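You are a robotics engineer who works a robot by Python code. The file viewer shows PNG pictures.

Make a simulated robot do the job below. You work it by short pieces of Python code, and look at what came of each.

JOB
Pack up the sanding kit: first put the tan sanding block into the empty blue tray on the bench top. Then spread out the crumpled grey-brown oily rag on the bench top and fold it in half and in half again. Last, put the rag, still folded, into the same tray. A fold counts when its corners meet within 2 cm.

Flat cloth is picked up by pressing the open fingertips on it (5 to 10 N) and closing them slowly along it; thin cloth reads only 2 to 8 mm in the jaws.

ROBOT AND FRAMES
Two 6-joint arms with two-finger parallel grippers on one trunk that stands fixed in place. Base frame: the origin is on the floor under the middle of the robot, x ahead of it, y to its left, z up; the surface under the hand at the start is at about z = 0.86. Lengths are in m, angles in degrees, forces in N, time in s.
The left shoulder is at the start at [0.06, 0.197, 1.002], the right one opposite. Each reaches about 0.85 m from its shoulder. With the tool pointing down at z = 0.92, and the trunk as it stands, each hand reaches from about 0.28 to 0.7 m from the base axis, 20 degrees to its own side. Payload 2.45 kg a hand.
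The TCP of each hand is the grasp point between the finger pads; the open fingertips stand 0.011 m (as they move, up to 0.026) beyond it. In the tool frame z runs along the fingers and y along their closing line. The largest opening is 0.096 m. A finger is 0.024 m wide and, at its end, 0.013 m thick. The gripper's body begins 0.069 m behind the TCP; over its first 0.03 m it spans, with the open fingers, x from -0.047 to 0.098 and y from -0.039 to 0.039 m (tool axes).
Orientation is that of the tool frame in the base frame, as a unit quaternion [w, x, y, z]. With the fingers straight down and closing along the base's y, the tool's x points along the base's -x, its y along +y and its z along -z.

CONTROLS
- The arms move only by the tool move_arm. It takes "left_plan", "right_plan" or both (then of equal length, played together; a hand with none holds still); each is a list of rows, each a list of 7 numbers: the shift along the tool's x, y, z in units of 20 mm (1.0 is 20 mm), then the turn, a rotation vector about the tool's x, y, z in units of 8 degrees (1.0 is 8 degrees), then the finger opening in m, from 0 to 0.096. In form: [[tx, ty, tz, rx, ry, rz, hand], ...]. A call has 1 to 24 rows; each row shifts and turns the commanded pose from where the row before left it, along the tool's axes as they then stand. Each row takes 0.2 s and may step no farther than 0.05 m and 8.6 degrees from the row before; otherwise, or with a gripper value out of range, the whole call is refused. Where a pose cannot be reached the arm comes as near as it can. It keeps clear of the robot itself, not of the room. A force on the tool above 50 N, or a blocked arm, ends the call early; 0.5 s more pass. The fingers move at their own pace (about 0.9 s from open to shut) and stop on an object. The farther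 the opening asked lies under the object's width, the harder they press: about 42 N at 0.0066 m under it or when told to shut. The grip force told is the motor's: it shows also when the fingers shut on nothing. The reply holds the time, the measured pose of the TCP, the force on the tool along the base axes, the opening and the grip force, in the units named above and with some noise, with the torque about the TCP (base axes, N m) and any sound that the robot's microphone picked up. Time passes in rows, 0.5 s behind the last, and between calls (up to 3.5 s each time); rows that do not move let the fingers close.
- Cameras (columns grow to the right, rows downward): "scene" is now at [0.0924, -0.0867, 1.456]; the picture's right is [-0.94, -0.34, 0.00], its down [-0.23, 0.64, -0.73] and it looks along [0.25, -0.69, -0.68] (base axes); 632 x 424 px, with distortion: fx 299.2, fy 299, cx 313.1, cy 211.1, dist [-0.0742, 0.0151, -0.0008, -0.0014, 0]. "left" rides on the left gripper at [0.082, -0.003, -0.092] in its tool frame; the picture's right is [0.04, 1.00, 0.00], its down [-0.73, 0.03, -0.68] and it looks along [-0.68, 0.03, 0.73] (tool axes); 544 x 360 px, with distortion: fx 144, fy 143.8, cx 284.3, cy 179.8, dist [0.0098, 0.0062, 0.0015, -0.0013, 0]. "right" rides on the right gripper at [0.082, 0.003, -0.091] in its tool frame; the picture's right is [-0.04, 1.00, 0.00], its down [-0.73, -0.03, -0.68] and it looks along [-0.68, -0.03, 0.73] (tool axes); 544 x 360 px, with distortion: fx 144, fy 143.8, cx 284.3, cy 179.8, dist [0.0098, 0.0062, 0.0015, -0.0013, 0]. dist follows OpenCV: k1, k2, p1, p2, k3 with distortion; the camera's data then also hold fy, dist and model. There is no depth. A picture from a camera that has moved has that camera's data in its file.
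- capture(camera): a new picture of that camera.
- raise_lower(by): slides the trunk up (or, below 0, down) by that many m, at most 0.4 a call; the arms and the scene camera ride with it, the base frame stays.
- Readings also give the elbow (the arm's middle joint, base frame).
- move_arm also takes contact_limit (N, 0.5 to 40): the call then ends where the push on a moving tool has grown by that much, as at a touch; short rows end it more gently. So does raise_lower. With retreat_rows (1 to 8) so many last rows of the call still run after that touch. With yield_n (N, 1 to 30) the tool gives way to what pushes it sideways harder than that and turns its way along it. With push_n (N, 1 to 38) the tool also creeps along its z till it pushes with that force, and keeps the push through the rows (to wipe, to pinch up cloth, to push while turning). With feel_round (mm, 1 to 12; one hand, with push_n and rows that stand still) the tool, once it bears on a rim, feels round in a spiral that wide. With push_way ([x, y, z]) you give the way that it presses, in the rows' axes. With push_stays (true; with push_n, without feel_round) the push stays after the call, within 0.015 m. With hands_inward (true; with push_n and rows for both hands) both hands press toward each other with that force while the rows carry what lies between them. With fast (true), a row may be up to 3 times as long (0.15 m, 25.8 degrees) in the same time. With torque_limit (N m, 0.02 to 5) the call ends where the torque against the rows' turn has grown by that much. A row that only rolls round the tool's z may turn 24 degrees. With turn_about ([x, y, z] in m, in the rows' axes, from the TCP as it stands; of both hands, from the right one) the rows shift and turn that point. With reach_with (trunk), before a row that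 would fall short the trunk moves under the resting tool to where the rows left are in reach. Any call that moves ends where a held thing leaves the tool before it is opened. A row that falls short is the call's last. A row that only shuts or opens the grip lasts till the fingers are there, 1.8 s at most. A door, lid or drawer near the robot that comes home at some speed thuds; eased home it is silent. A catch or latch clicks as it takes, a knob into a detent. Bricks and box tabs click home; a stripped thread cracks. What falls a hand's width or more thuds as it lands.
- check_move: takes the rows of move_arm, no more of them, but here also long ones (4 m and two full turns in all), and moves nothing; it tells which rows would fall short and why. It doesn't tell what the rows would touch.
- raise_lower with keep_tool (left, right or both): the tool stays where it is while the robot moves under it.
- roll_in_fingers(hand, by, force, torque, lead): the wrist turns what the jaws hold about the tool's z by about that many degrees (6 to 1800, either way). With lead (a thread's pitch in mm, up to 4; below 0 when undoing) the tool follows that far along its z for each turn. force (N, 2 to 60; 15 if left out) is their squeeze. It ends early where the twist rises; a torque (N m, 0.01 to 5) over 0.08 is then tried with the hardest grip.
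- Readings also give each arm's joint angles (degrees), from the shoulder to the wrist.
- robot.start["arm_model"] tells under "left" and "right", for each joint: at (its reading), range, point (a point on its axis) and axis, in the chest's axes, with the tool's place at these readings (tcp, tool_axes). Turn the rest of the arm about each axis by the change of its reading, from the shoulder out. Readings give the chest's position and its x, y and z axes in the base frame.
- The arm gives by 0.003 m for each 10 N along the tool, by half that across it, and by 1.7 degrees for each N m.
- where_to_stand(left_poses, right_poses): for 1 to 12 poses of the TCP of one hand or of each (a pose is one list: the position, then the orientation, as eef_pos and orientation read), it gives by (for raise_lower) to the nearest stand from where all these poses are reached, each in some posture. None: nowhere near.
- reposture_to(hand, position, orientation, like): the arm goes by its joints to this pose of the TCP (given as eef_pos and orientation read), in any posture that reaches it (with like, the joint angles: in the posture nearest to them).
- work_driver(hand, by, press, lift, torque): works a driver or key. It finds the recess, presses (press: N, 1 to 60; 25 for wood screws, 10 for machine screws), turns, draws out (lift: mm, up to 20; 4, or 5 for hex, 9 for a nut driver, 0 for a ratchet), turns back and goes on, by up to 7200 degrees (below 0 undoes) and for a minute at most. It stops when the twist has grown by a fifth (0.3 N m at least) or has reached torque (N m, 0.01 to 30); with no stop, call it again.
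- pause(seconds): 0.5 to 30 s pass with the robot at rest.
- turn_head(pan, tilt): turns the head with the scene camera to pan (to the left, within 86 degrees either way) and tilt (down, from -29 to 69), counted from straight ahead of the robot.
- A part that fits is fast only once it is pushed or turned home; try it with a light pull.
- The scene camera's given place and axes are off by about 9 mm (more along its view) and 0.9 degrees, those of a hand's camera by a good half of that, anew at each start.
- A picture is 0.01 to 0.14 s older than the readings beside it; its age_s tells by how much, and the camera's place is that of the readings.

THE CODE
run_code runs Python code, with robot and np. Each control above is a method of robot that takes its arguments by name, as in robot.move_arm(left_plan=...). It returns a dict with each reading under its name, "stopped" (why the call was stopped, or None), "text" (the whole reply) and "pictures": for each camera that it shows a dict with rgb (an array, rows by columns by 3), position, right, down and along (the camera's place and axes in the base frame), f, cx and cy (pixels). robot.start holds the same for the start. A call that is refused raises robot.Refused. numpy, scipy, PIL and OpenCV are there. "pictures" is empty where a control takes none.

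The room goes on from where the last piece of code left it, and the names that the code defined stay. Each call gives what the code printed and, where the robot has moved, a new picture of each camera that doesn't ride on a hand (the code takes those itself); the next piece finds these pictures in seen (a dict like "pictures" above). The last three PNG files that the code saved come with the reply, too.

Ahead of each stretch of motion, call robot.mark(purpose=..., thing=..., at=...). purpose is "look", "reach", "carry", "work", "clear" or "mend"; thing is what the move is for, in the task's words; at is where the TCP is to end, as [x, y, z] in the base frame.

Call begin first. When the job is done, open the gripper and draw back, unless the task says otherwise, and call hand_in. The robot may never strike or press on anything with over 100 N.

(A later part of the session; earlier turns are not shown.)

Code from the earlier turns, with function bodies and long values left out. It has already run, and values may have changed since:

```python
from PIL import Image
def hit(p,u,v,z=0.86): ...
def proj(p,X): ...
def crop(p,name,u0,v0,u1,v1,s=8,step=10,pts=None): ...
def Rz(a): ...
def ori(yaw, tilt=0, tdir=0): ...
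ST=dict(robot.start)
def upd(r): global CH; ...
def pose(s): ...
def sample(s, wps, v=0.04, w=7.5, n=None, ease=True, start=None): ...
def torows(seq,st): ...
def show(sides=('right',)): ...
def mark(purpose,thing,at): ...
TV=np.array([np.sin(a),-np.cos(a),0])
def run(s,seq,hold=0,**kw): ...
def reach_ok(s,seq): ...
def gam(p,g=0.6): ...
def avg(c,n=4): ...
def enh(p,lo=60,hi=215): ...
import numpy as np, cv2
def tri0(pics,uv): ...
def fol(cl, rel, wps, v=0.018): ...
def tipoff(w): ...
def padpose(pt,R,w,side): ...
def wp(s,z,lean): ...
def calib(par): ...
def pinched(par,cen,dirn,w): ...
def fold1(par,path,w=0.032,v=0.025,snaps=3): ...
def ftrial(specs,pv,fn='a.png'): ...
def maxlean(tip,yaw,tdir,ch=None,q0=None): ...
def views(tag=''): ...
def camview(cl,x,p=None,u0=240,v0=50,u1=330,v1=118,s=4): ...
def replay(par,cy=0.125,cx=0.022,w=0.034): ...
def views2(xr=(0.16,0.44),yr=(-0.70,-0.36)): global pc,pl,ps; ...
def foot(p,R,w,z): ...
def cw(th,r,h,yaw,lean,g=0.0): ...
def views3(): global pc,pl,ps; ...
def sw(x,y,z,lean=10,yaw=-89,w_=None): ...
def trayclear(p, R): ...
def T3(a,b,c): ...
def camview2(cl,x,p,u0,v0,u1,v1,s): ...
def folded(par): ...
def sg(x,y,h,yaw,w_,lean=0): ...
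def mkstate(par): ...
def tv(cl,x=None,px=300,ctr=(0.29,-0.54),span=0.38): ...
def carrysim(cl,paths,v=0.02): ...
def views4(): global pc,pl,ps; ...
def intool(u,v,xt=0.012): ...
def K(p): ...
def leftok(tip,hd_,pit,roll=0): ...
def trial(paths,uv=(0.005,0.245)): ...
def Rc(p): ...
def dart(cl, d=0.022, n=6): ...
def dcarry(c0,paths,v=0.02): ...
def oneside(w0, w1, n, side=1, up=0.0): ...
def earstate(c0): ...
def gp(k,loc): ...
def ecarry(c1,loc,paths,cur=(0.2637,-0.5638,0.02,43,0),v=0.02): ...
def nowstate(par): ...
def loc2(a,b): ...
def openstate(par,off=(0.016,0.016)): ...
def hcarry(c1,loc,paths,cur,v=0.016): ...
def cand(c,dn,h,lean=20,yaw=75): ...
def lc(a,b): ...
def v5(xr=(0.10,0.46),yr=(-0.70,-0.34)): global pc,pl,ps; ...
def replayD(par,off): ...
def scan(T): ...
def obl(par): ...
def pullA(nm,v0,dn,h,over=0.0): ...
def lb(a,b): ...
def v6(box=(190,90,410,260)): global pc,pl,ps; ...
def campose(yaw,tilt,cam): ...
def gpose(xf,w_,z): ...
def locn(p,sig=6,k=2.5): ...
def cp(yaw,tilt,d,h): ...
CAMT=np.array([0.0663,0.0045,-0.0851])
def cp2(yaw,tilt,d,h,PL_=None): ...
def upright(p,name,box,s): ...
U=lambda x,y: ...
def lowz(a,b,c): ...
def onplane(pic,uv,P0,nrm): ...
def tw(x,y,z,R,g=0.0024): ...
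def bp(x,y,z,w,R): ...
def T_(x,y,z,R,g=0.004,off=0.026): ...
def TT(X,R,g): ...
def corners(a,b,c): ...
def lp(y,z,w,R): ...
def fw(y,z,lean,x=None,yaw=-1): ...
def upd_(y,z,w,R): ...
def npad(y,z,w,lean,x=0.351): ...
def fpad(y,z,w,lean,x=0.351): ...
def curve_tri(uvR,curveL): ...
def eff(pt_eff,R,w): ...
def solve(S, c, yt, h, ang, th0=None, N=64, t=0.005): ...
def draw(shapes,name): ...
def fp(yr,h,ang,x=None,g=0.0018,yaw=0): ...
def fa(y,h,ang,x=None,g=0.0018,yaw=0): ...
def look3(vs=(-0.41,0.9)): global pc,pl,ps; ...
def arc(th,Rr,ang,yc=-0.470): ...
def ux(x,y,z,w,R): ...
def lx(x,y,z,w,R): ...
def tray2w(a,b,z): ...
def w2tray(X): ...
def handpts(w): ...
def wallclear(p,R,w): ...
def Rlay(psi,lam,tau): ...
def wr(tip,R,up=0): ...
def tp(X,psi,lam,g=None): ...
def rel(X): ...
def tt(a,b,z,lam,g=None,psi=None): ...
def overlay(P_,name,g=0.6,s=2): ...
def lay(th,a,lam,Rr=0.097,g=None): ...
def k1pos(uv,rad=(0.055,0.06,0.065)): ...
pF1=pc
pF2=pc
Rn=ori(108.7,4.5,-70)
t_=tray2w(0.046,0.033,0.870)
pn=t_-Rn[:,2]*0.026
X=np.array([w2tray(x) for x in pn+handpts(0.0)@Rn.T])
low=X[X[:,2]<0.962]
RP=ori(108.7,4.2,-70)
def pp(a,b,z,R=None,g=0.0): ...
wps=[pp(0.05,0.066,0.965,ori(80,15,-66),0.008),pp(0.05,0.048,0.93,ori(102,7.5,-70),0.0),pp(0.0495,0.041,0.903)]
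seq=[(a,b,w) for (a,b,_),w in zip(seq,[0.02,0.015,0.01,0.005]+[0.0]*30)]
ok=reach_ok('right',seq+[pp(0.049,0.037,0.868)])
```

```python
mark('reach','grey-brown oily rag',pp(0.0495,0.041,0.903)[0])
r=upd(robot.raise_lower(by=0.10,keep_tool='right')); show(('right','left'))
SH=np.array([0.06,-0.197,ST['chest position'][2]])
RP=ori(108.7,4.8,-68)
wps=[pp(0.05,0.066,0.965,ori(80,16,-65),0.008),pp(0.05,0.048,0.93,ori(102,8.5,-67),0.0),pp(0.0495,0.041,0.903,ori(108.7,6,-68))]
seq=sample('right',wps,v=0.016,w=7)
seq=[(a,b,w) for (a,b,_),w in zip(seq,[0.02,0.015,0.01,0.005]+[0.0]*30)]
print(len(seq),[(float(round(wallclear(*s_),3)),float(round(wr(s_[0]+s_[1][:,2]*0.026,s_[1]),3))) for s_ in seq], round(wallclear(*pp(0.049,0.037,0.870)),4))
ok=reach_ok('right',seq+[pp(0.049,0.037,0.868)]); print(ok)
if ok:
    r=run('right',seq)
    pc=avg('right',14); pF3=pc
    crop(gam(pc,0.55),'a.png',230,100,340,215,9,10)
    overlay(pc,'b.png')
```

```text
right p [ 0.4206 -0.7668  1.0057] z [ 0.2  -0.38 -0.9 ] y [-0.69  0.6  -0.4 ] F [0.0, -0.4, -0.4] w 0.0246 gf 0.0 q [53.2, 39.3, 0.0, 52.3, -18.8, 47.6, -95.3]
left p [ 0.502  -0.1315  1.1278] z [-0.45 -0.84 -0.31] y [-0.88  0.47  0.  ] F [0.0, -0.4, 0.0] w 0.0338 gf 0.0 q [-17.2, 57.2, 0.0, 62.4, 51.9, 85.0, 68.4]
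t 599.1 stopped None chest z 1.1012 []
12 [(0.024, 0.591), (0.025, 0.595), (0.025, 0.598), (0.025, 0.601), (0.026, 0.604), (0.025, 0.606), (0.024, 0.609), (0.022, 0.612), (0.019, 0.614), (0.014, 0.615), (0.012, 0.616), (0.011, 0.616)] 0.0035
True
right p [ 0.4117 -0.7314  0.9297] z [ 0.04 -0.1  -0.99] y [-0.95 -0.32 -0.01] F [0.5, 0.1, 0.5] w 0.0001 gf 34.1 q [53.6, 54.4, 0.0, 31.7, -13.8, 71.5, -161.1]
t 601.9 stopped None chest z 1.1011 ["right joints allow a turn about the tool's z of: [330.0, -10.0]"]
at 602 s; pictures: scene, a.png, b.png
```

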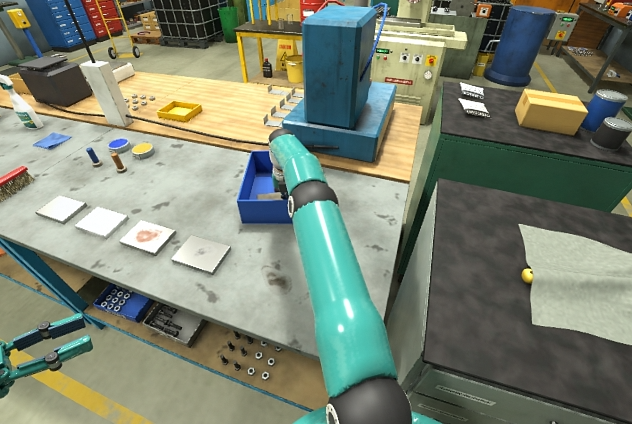

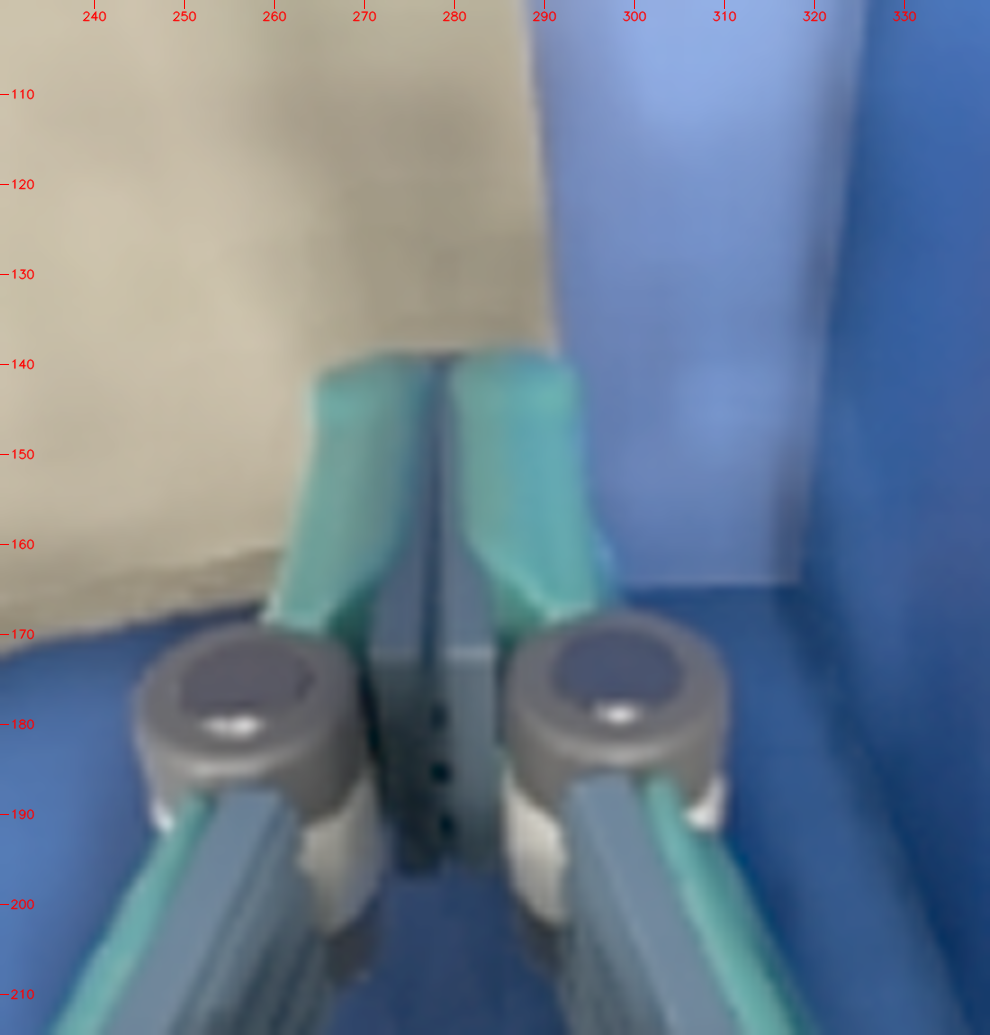

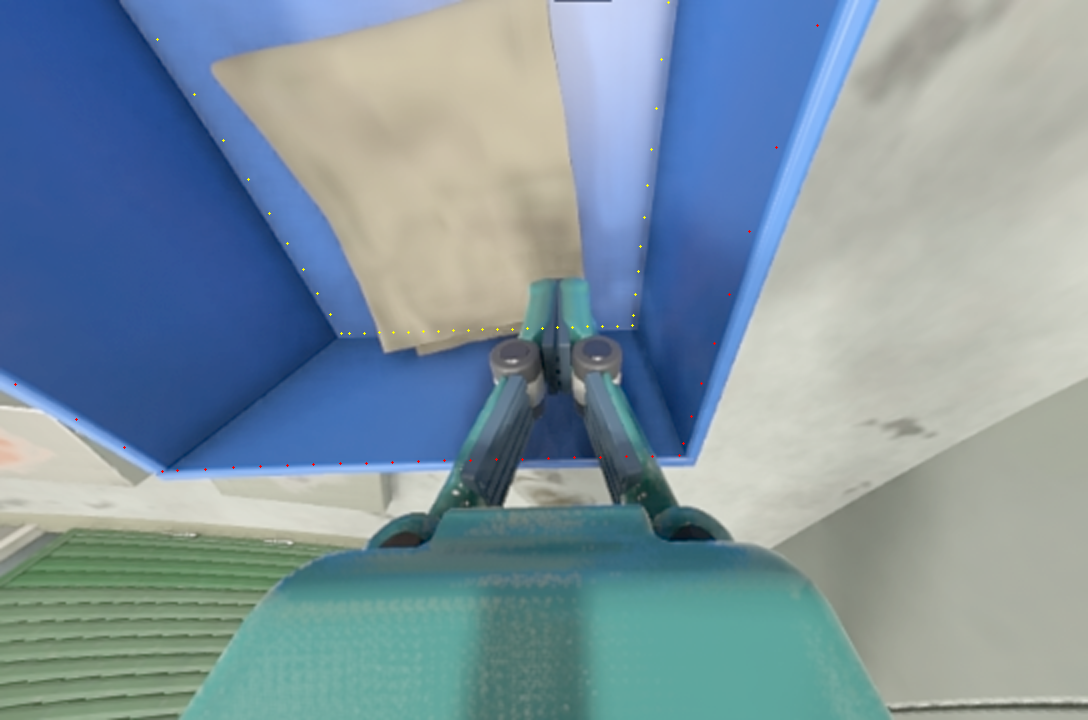

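```python
crop(enh(gam(pF3,0.8),60,215),'a.png',160,110,270,190,9,5)
for k,a_,b_ in (('K1',(324,161.5),(210,177)),('K2',(319,166),(192.5,176))):
    X,e=tri0([pF1,pF3],[a_,b_]); print(k,w2tray(X).round(4),round(e,4))
for uv in [(210,177),(225,173),(240,170),(255,167)]:
    print(uv,[w2tray(hit(pF3,*uv,z)).round(4).tolist() for z in (0.867,0.875,0.885)])
print('K2',[w2tray(hit(pF3,192.5,176,z)).round(4).tolist() for z in (0.867,0.875,0.885)])
print('floor line',w2tray(hit(pF3,170,169,0.866)).round(4),w2tray(hit(pF3,318,164.5,0.866)).round(4))
crop(gam(pF1,0.8),'b.png',225,125,340,185,9,5)
```

```text
K1 [0.1293 0.0081 0.8912] 0.0001
K2 [0.1399 0.0139 0.8952] 0.0037
(210, 177) [[0.145, -0.0083, 0.867], [0.1398, -0.0029, 0.875], [0.1333, 0.0039, 0.885]]
(225, 173) [[0.1237, -0.0027, 0.867], [0.1196, 0.0024, 0.875], [0.1145, 0.0088, 0.885]]
(240, 170) [[0.1036, 0.0012, 0.867], [0.1005, 0.0061, 0.875], [0.0967, 0.0122, 0.885]]
(255, 167) [[0.0839, 0.005, 0.867], [0.0818, 0.0097, 0.875], [0.0793, 0.0156, 0.885]]
K2 [[0.167, -0.0059, 0.867], [0.1606, -0.0006, 0.875], [0.1527, 0.006, 0.885]]
floor line [0.1913 0.005  0.866 ] [0.0051 0.0054 0.866 ]
at 602 s; pictures: a.png, b.png
```

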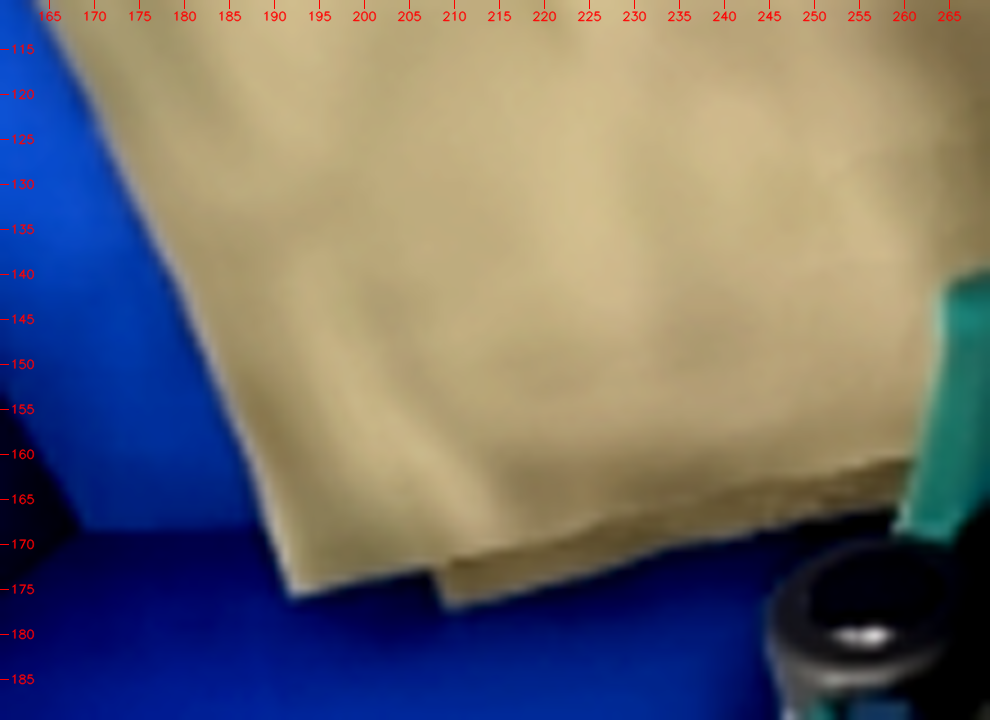

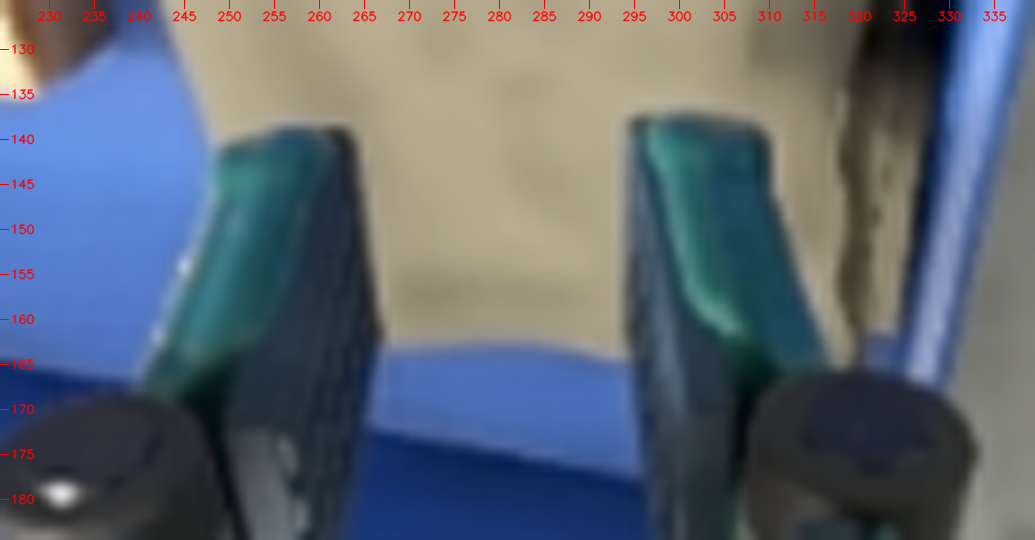

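```python
seq=[pp(0.049,0.040,0.894,ori(108.7,5.5,-68)),pp(0.0485,0.038,0.885),pp(0.048,0.037,0.877),pp(0.048,0.037,0.8735)]
print([round(wallclear(*s_),4) for s_ in seq])
if reach_ok('right',seq+[pp(0.048,0.037,0.867),pp(0.048,0.045,0.868,ori(105,5.5,-68))]):
    mark('work','grey-brown oily rag',pp(0.048,0.037,0.87)[0])
    r=run('right',seq,contact_limit=4)
    p,R=pose('right'); print(w2tray(p+R[:,2]*0.026).round(4))
    if not r['bad']:
        r=upd(robot.move_arm(right_plan=[[0,0,0,0,0,0,0.0]]*5,push_n=5)); show()
        p,R=pose('right'); print(w2tray(p+R[:,2]*0.026).round(4),[ (k,v) for k,v in ST.items() if 'torque' in k and 'right' in k])
pc=avg('right',12); pF4=pc
crop(gam(pc,0.6),'a.png',140,60,340,215,5,10)
overlay(pc,'b.png')
```

```text
[np.float64(0.0091), np.float64(0.0064), np.float64(0.0039), np.float64(0.003)]
right p [ 0.4084 -0.724   0.8993] z [ 0.03 -0.08 -1.  ] y [-0.95 -0.32 -0.  ] F [0.3, -0.4, 1.5] w 0.0001 gf 33.3 q [54.1, 56.0, 0.0, 34.1, -13.6, 69.1, -160.7]
t 603.7 stopped None chest z 1.1011 ["right joints allow a turn about the tool's z of: [330.0, -10.0]"]
[0.0479 0.0355 0.8734]
right p [ 0.4093 -0.7247  0.8961] z [ 0.03 -0.08 -1.  ] y [-0.95 -0.32 -0.  ] F [-0.4, 0.4, 1.2] w 0.0001 gf 33.7 q [54.2, 56.3, 0.0, 34.1, -13.6, 68.7, -160.7]
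t 605.2 stopped None chest z 1.101 ["right joints allow a turn about the tool's z of: [330.0, -10.0]"]
[0.0486 0.0365 0.8702] [('right_ft_torque', [-0.02, 0.0, -0.04])]
at 605 s; pictures: scene, a.png, b.png
```

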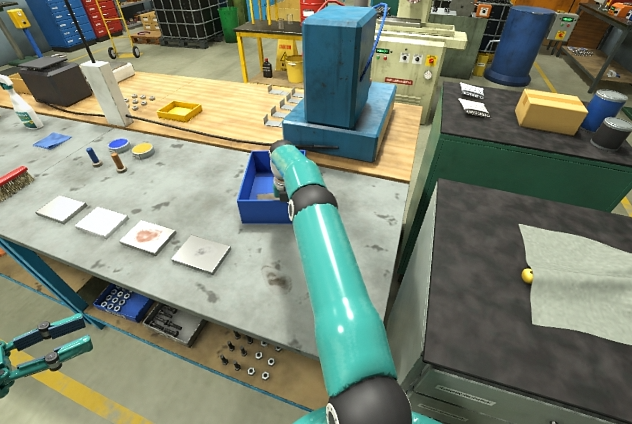

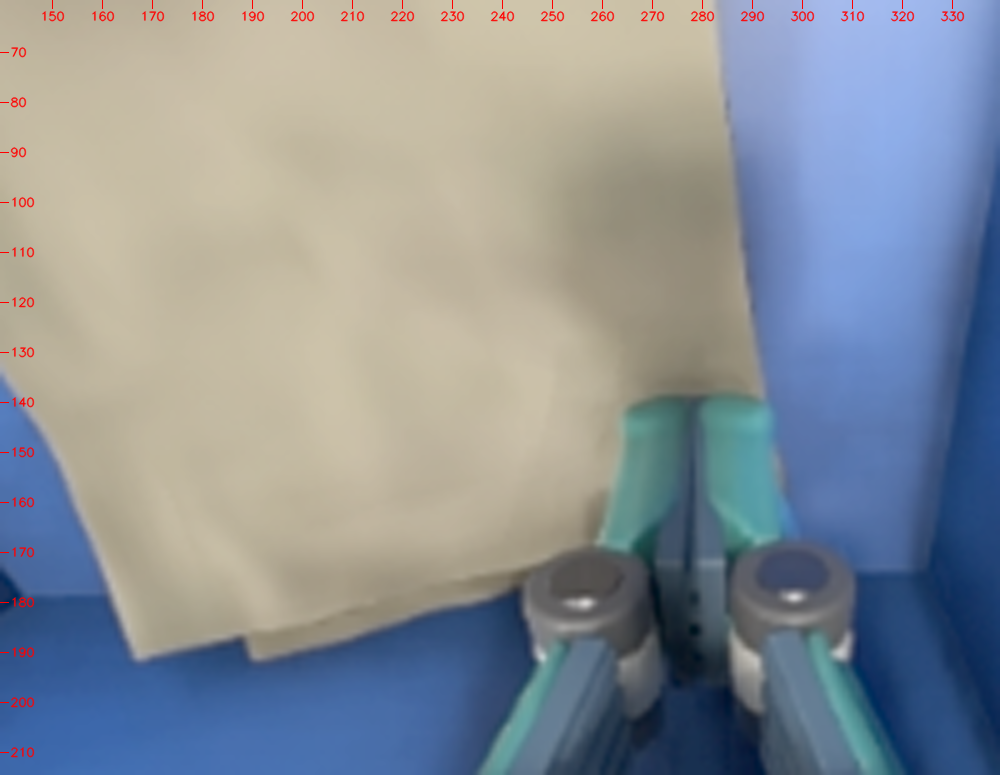

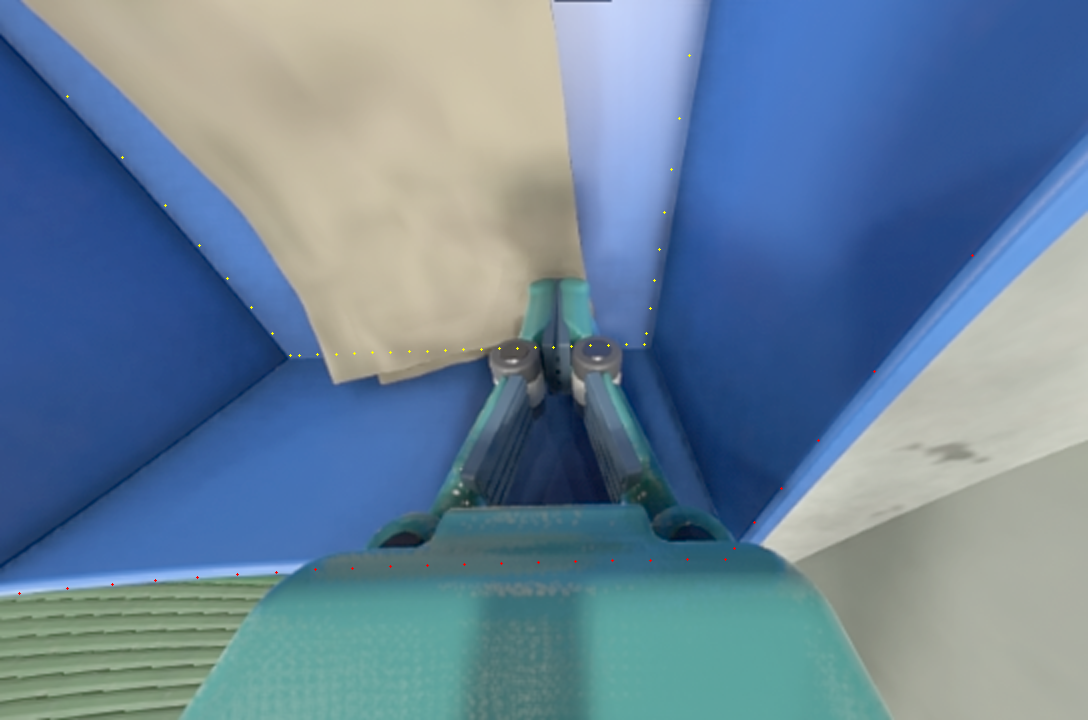

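```python
p,R=pose('right'); t0=p+R[:,2]*0.026
TV3=np.r_[TV[:2],0]
seq=[(p,R,0.0)]*4
for f in (0.15,0.42,0.7,0.92,1.0):
    Rn=Rz(-4*f)@R; seq.append((t0+TV3*0.009*f-Rn[:,2]*0.026,Rn,0.0))
rows=torows(seq,(p,R))
mark('work','grey-brown oily rag',seq[-1][0])
r=upd(robot.move_arm(right_plan=rows,push_n=5)); show()
p,R=pose('right'); print(w2tray(p+R[:,2]*0.026).round(4),ST['right_ft_torque'])
pc=avg('right',12); pF5=pc
crop(gam(pc,0.6),'a.png',140,60,340,215,5,10)
overlay(pc,'b.png')
```

```text
right p [ 0.4123 -0.7324  0.8956] z [ 0.03 -0.08 -1.  ] y [-0.97 -0.26 -0.  ] F [0.5, 0.9, 4.8] w 0.0001 gf 33.2 q [54.3, 63.0, 0.0, 19.9, -13.2, 76.0, -158.7]
t 607.4 stopped None chest z 1.1011 ["right joints allow a turn about the tool's z of: [330.0, -10.0]"]
[0.0488 0.0448 0.8697] [0.05, 0.01, 0.0]
at 607 s; pictures: scene, a.png, b.png
```

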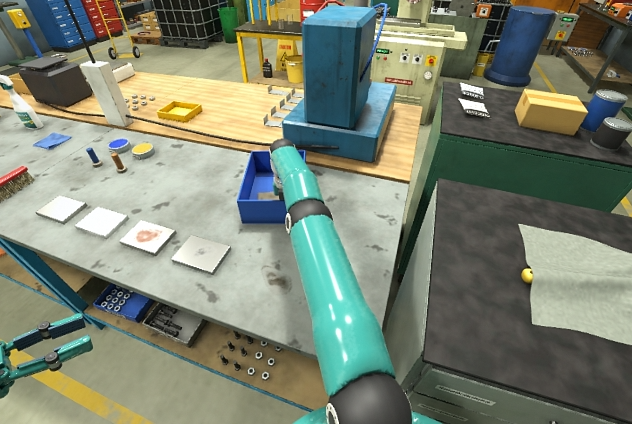

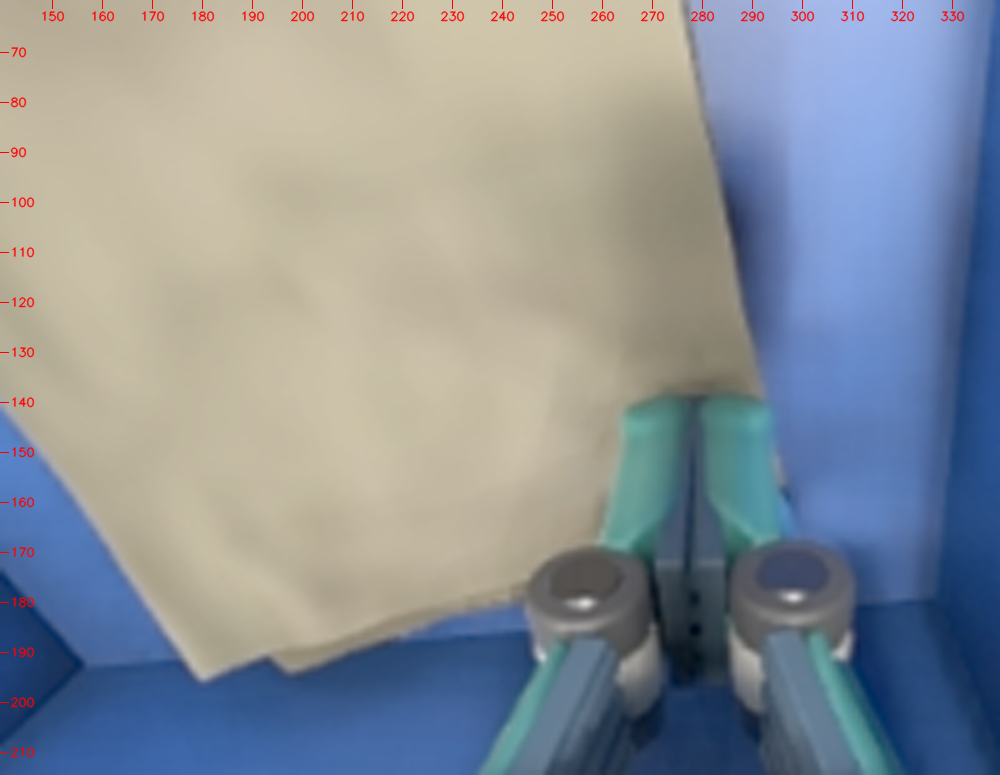

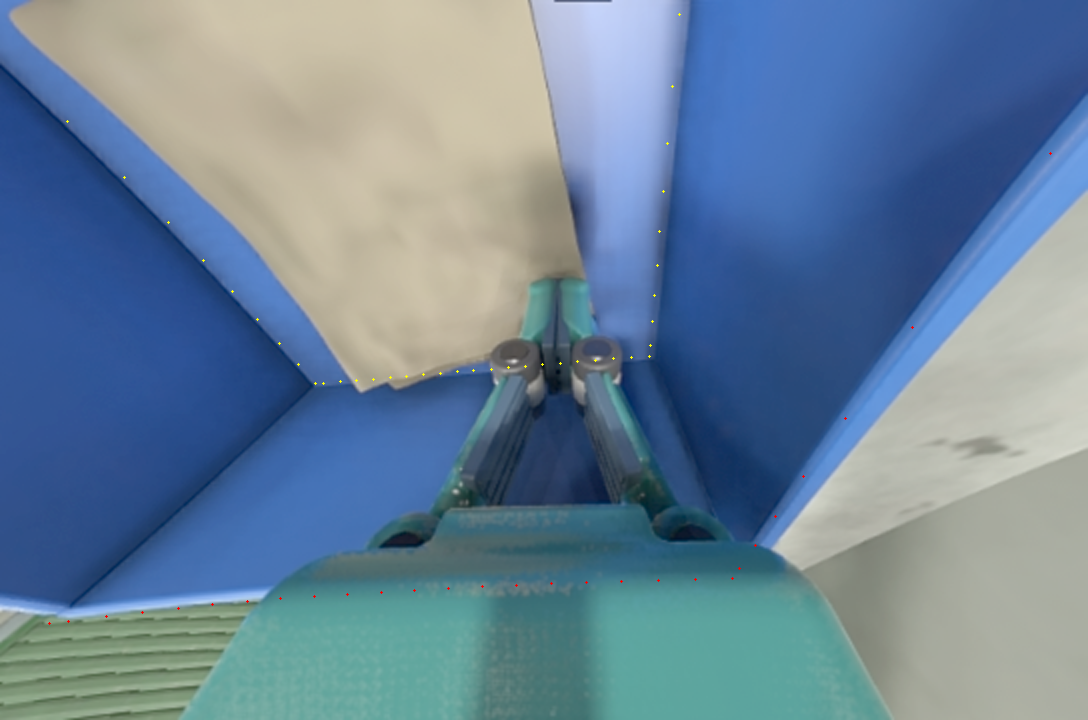

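```python
print('K1',[w2tray(hit(pF5,198,194.5,z)).round(4).tolist() for z in (0.867,0.872,0.877)])
p,R=pose('right')
wps=[(p+np.array([0,0,0.008]),ori(104.5,6,-68),0.0),pp(0.053,0.047,0.90,ori(101,9.5,-68)),pp(0.064,0.055,0.932,ori(92,15,-68))]
seq=sample('right',wps,v=0.012,w=5)
print([(float(round(wallclear(*s_),3)),float(round(wr(s_[0]+s_[1][:,2]*0.026,s_[1]),3))) for s_ in seq])
if reach_ok('right',seq):
    mark('clear','grey-brown oily rag',seq[-1][0])
    r=run('right',seq)
pc=avg('right',20); pF6=pc
u=proj(pc,tray2w(0.036,0.03,0.875))[0]; print(u,w2tray(pc['position']).round(4))
crop(gam(pc,0.6),'a.png',int(u[0]-25),int(u[1]-25),int(u[0]+25),int(u[1]+25),20,5)
overlay(pc,'b.png')
```

```text
K1 [[0.1467, 0.0004, 0.867], [0.1422, 0.0047, 0.872], [0.1377, 0.009, 0.877]]
[(0.005, 0.619), (0.008, 0.613), (0.009, 0.608), (0.01, 0.604), (0.013, 0.601), (0.016, 0.599), (0.018, 0.599)]
right p [ 0.4288 -0.7339  0.9528] z [ 0.1  -0.24 -0.97] y [-0.99 -0.04 -0.09] F [0.1, -0.3, 0.6] w 0.0001 gf 33.5 q [51.4, 46.2, 0.0, 46.4, -18.4, 57.8, -138.6]
t 609.3 stopped None chest z 1.1011 ["right joints allow a turn about the tool's z of: [310.0, -30.0]"]
[313.63716067 150.50347039] [0.0383 0.0878 1.0511]
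at 609 s; pictures: scene, a.png, b.png
```

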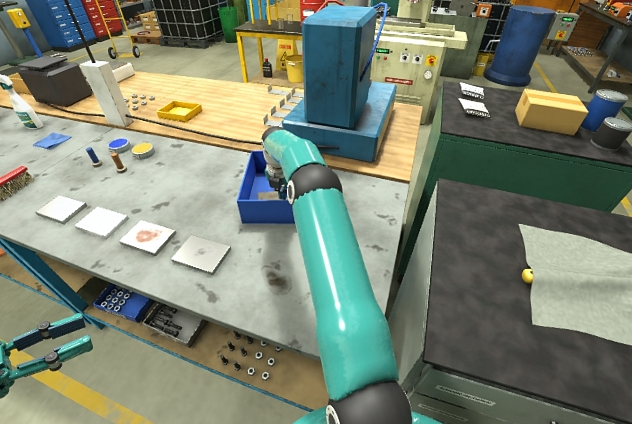

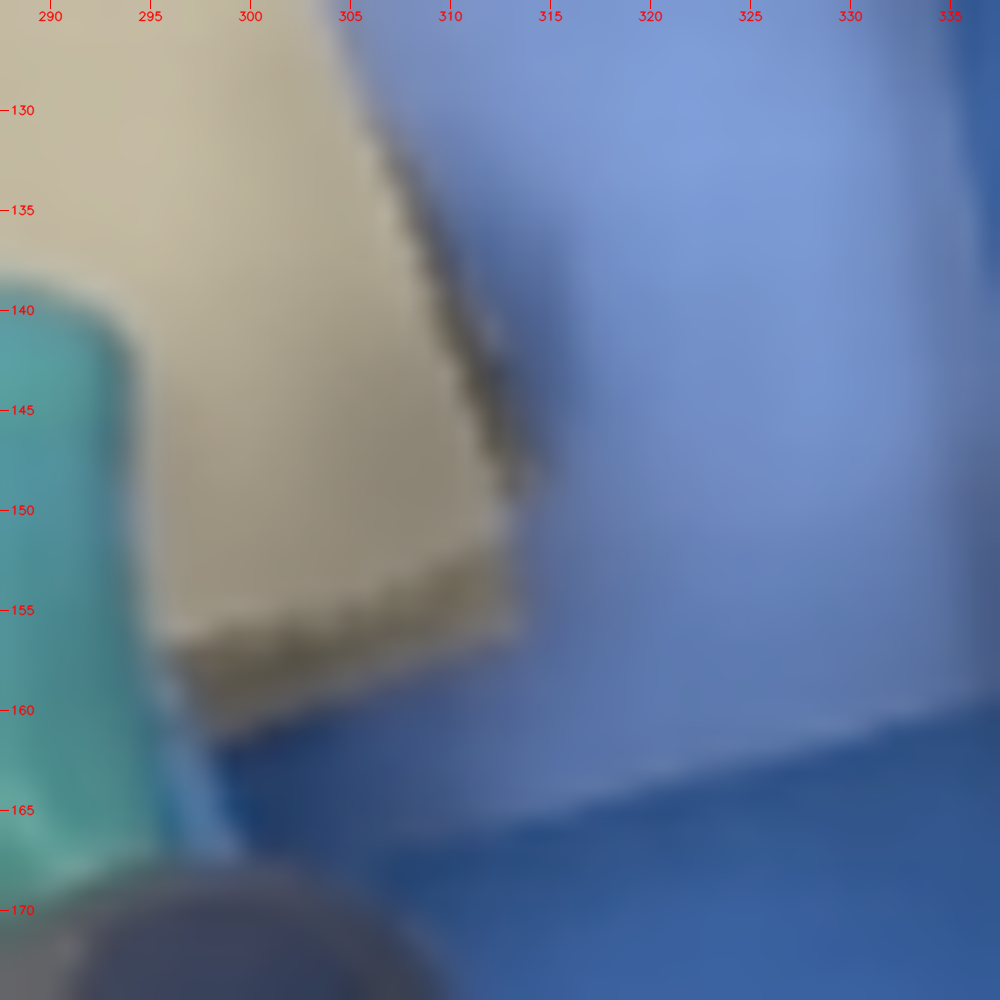

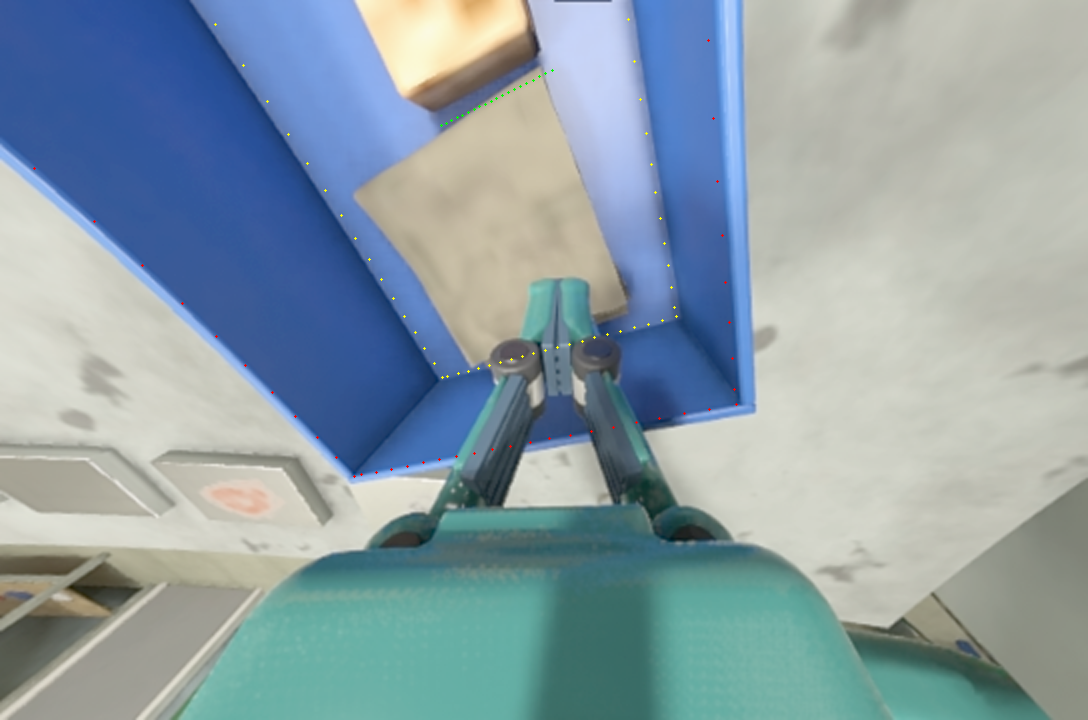

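```python
Rn=ori(25,19,-70); pn=tray2w(0.07,0.045,0.975)-Rn[:,2]*0.025
print('cam',w2tray(pn+Rn@CAMT).round(3))
seq=sample('right',[pp(0.068,0.052,0.962,ori(62,18,-69),0.014),(pn,Rn,0.03)],v=0.016,w=7.5)
seq=[(a,b,w) for (a,b,_),w in zip(seq,[0.0,0.0,0.005,0.01,0.015,0.02,0.025]+[0.03]*30)]
print([(float(round(wallclear(*s_),3)),float(round(wr(s_[0]+s_[1][:,2]*0.026,s_[1]),3))) for s_ in seq])
if reach_ok('right',seq):
    mark('look','grey-brown oily rag',seq[-1][0])
    r=run('right',seq)
pc=avg('right',24); pF7=pc
u=proj(pc,tray2w(0.036,0.03,0.875))[0]; print(u,w2tray(pc['position']).round(4))
crop(gam(pc,0.6),'a.png',int(u[0]-25),int(u[1]-22),int(u[0]+25),int(u[1]+28),20,5)
crop(gam(pc,0.7),'b.png',int(u[0]-105),int(u[1]-25),int(u[0]+35),int(u[1]+105),7,10)
```

```text
cam [0.003 0.012 1.08 ]
[(0.017, 0.598), (0.018, 0.596), (0.019, 0.593), (0.018, 0.591), (0.017, 0.589), (0.015, 0.587), (0.013, 0.586), (0.011, 0.585), (0.011, 0.583), (0.011, 0.582), (0.011, 0.582)]
right p [ 0.4297 -0.7219  0.9987] z [ 0.11 -0.31 -0.94] y [-0.41  0.85 -0.33] F [-0.1, 0.3, 0.1] w 0.0303 gf 0.0 q [48.6, 38.1, 0.0, 55.8, -23.3, 54.3, -66.6]
t 612.0 stopped None chest z 1.1011 ["right joints allow a turn about the tool's z of: [240.0, -100.0]"]
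[322.0944011  87.9744734] [0.003  0.012  1.0791]
at 612 s; pictures: scene, a.png, b.png
```

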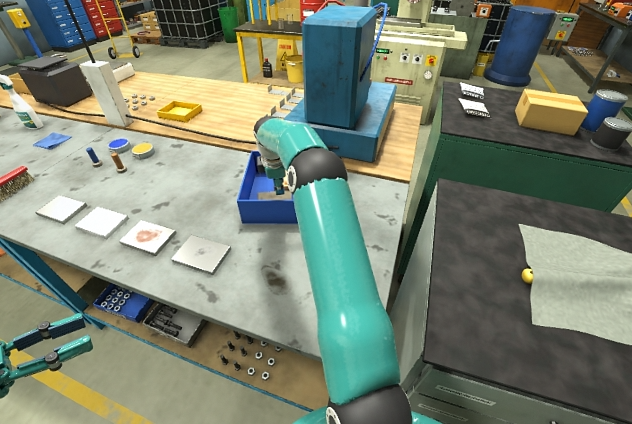

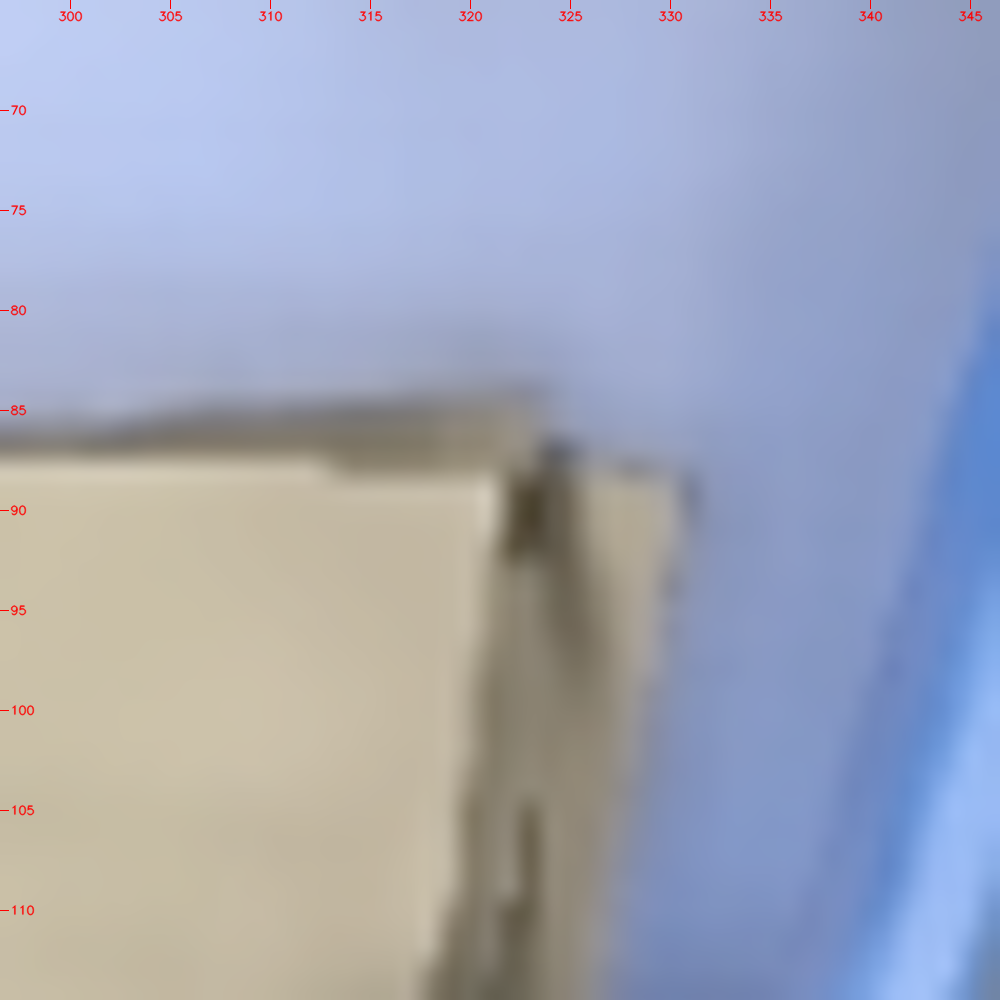

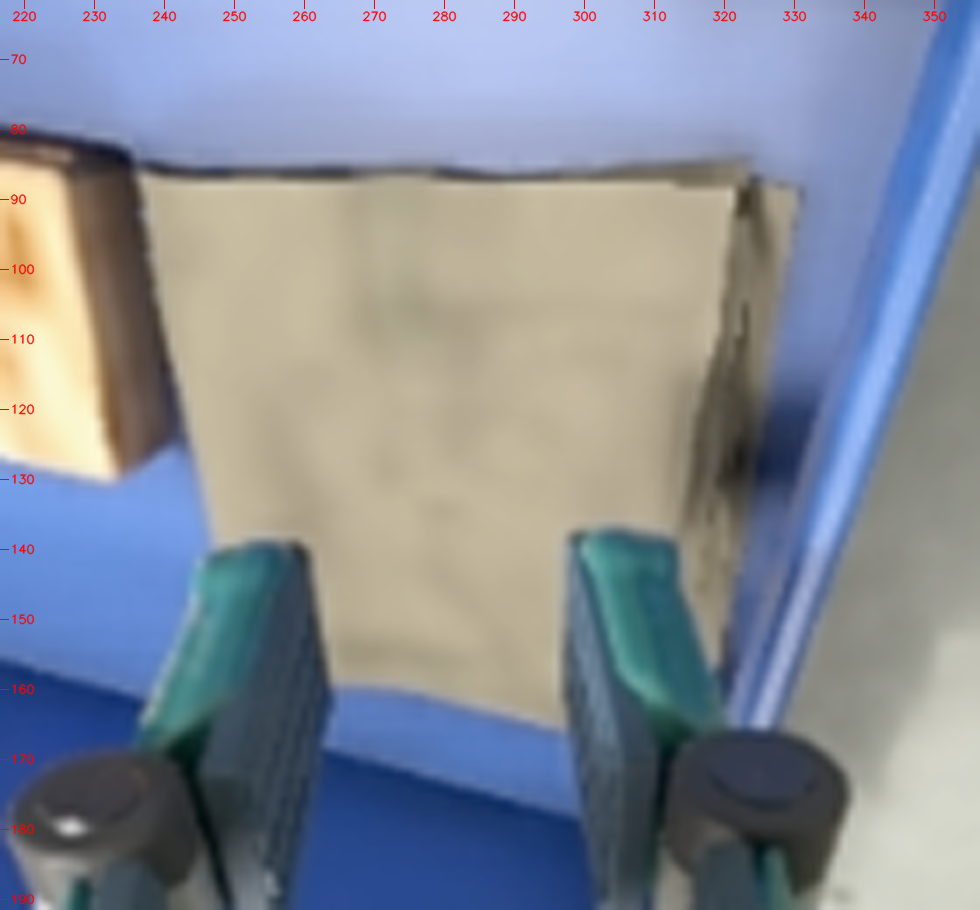

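```python
Q={}
for k,a_,b_ in (('C',(313,151.5),(321.7,88.3)),('A',(315,148.5),(324,83.8)),('B',(313.7,156.6),(331.2,88))):
    X,e=tri0([pF6,pF7],[a_,b_]); Q[k]=X; print(k,w2tray(X).round(4),round(e,4))
Q['D']=hit(pF7,323.5,92.5,Q['C'][2]-0.002); print('D',w2tray(Q['D']).round(4))
import itertools
for a_,b_ in itertools.combinations(Q,2): print(a_,b_,round(np.linalg.norm(Q[a_]-Q[b_]),4))
print('K1,K2',w2tray(hit(pF5,198,194.5,0.874)).round(4),w2tray(hit(pF5,180,196,0.881)).round(4))
print('crease',w2tray(tri0([pF6,pF7],[(270.5,33),(237,87)])[0]).round(4))
```

```text
C [0.0365 0.03   0.8773] 0.0006
A [0.0333 0.0294 0.8664] 0.0004
B [0.0368 0.0197 0.8671] 0.0009
D [0.0402 0.0272 0.8753]
C A 0.0113
C B 0.0145
C D 0.005
A B 0.0104
A D 0.0115
B D 0.0116
K1,K2 [0.1404 0.0064 0.874 ] [0.1522 0.0124 0.881 ]
crease [0.0492 0.1461 0.875 ]
at 612 s; pictures: none, as the robot has not moved
```

```python
p,R=pose('right')
R1=ori(22,24,-72); R2=ori(15,34,-76)
wps=[(np.array([0.428,-0.70,1.035]),R1,0.045),(np.array([0.43,-0.62,1.075]),ori(19,29,-74),0.065),(np.array([0.44,-0.52,1.085]),R2,0.08)]
seq=sample('right',wps,v=0.03,w=6)
print([float(round(wallclear(*s_),3)) for s_ in seq])
if reach_ok('right',seq):
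    mark('clear','grey-brown oily rag',seq[-1][0])
    r=run('right',seq)
show(('left',))
pc=avg('right',10); ps=avg('scene',8); pl=avg('left',6)
Image.fromarray(np.asarray(pc['rgb']).astype(np.uint8)).resize((1088,720),Image.BICUBIC).save('a.png')
Image.fromarray(np.asarray(ps['rgb']).astype(np.uint8)).resize((1264,848),Image.BICUBIC).save('b.png')
Image.fromarray(np.asarray(pl['rgb']).astype(np.uint8)).resize((1088,720),Image.BICUBIC).save('c.png')
```

```text
[0.02, 0.04, 0.061, 0.085, 0.11, 0.127, 0.14, 0.154, 0.166, 0.171]
right p [ 0.4398 -0.5176  1.0861] z [ 0.13 -0.54 -0.83] y [-0.22  0.8  -0.56] F [-0.7, -0.4, 0.0] w 0.0794 gf 0.1 q [20.4, 11.5, 0.0, 104.3, -62.6, 51.8, -1.0]
t 614.9 stopped None chest z 1.1011 ["right joints allow a turn about the tool's z of: [170.0, -170.0]"]
left p [ 0.5028 -0.1317  1.1281] z [-0.45 -0.84 -0.31] y [-0.88  0.47  0.  ] F [-0.4, -0.7, -0.2] w 0.0338 gf 0.0 q [-17.2, 57.2, 0.0, 62.4, 51.9, 85.1, 68.5]
t 614.9 stopped None chest z 1.1011 ["right joints allow a turn about the tool's z of: [170.0, -170.0]"]
at 615 s; pictures: scene, a.png, b.png, c.png
```

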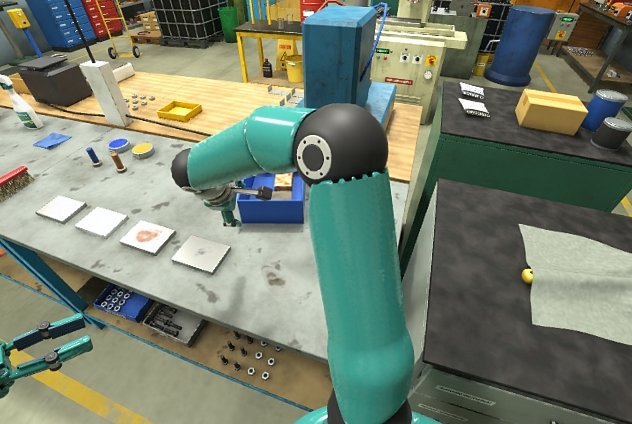

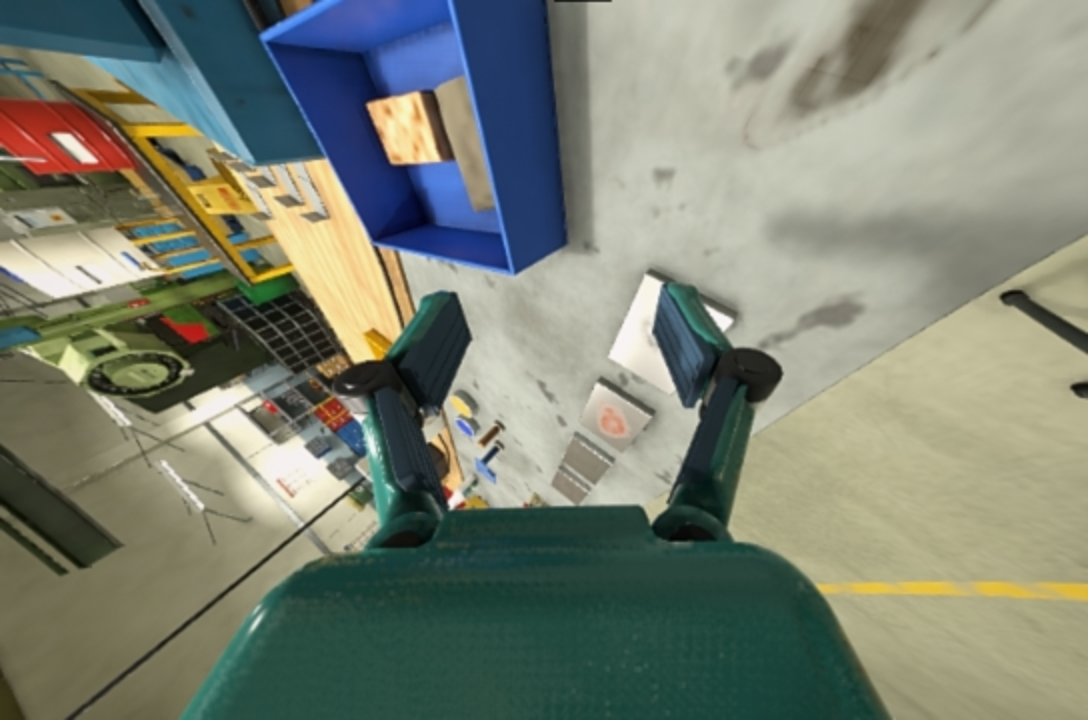

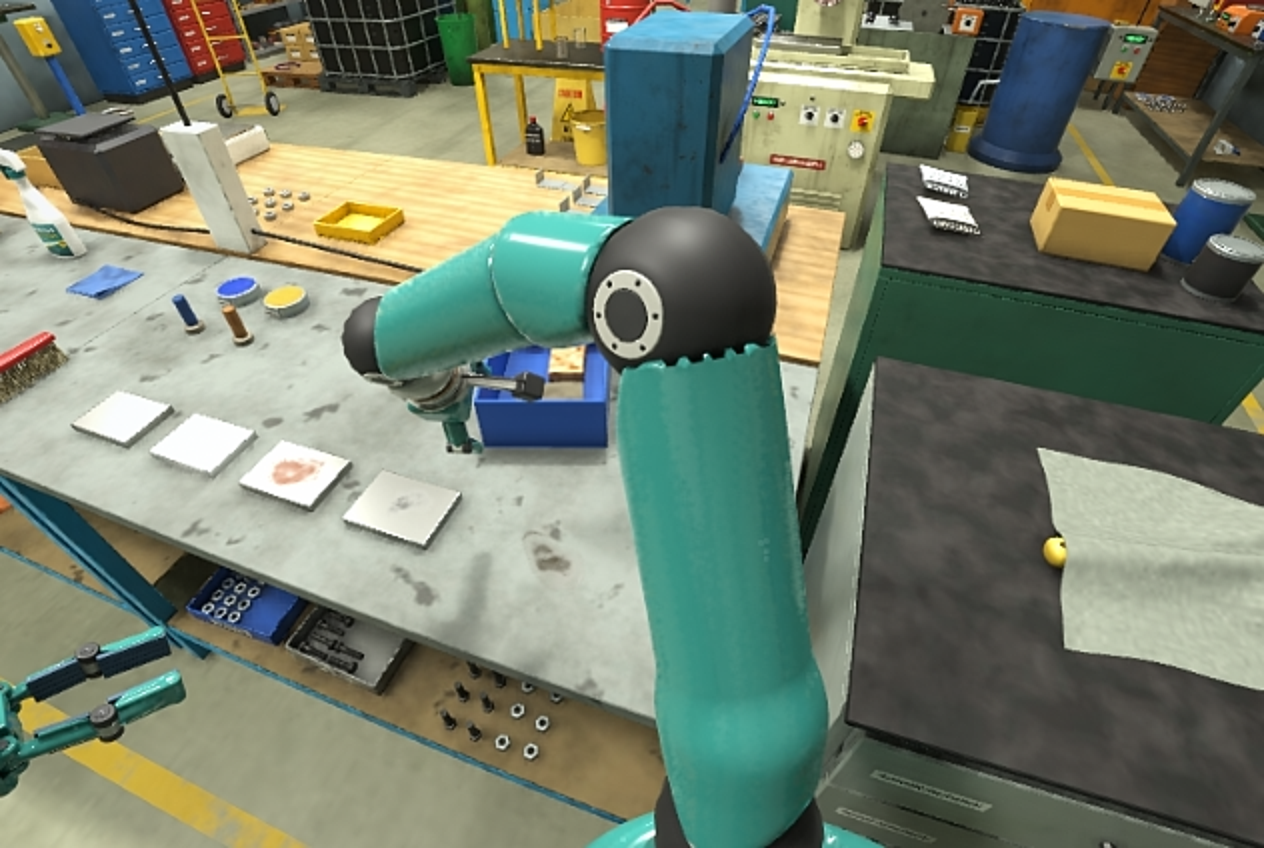

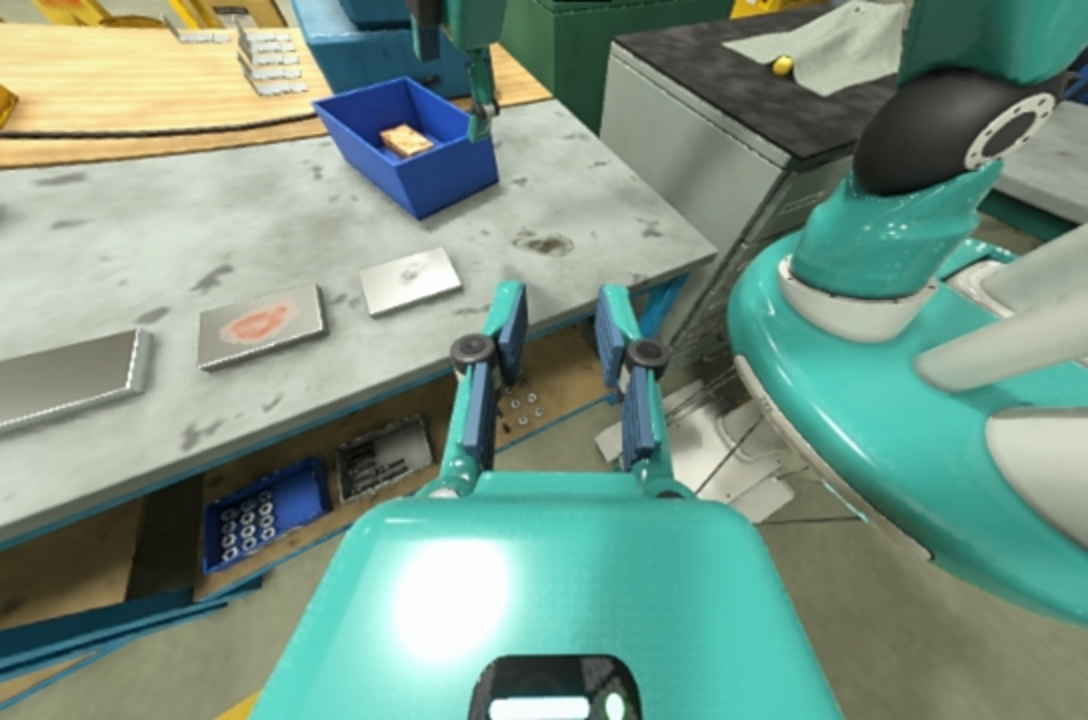

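Request:
hand_in()

```text
Handed in.
```

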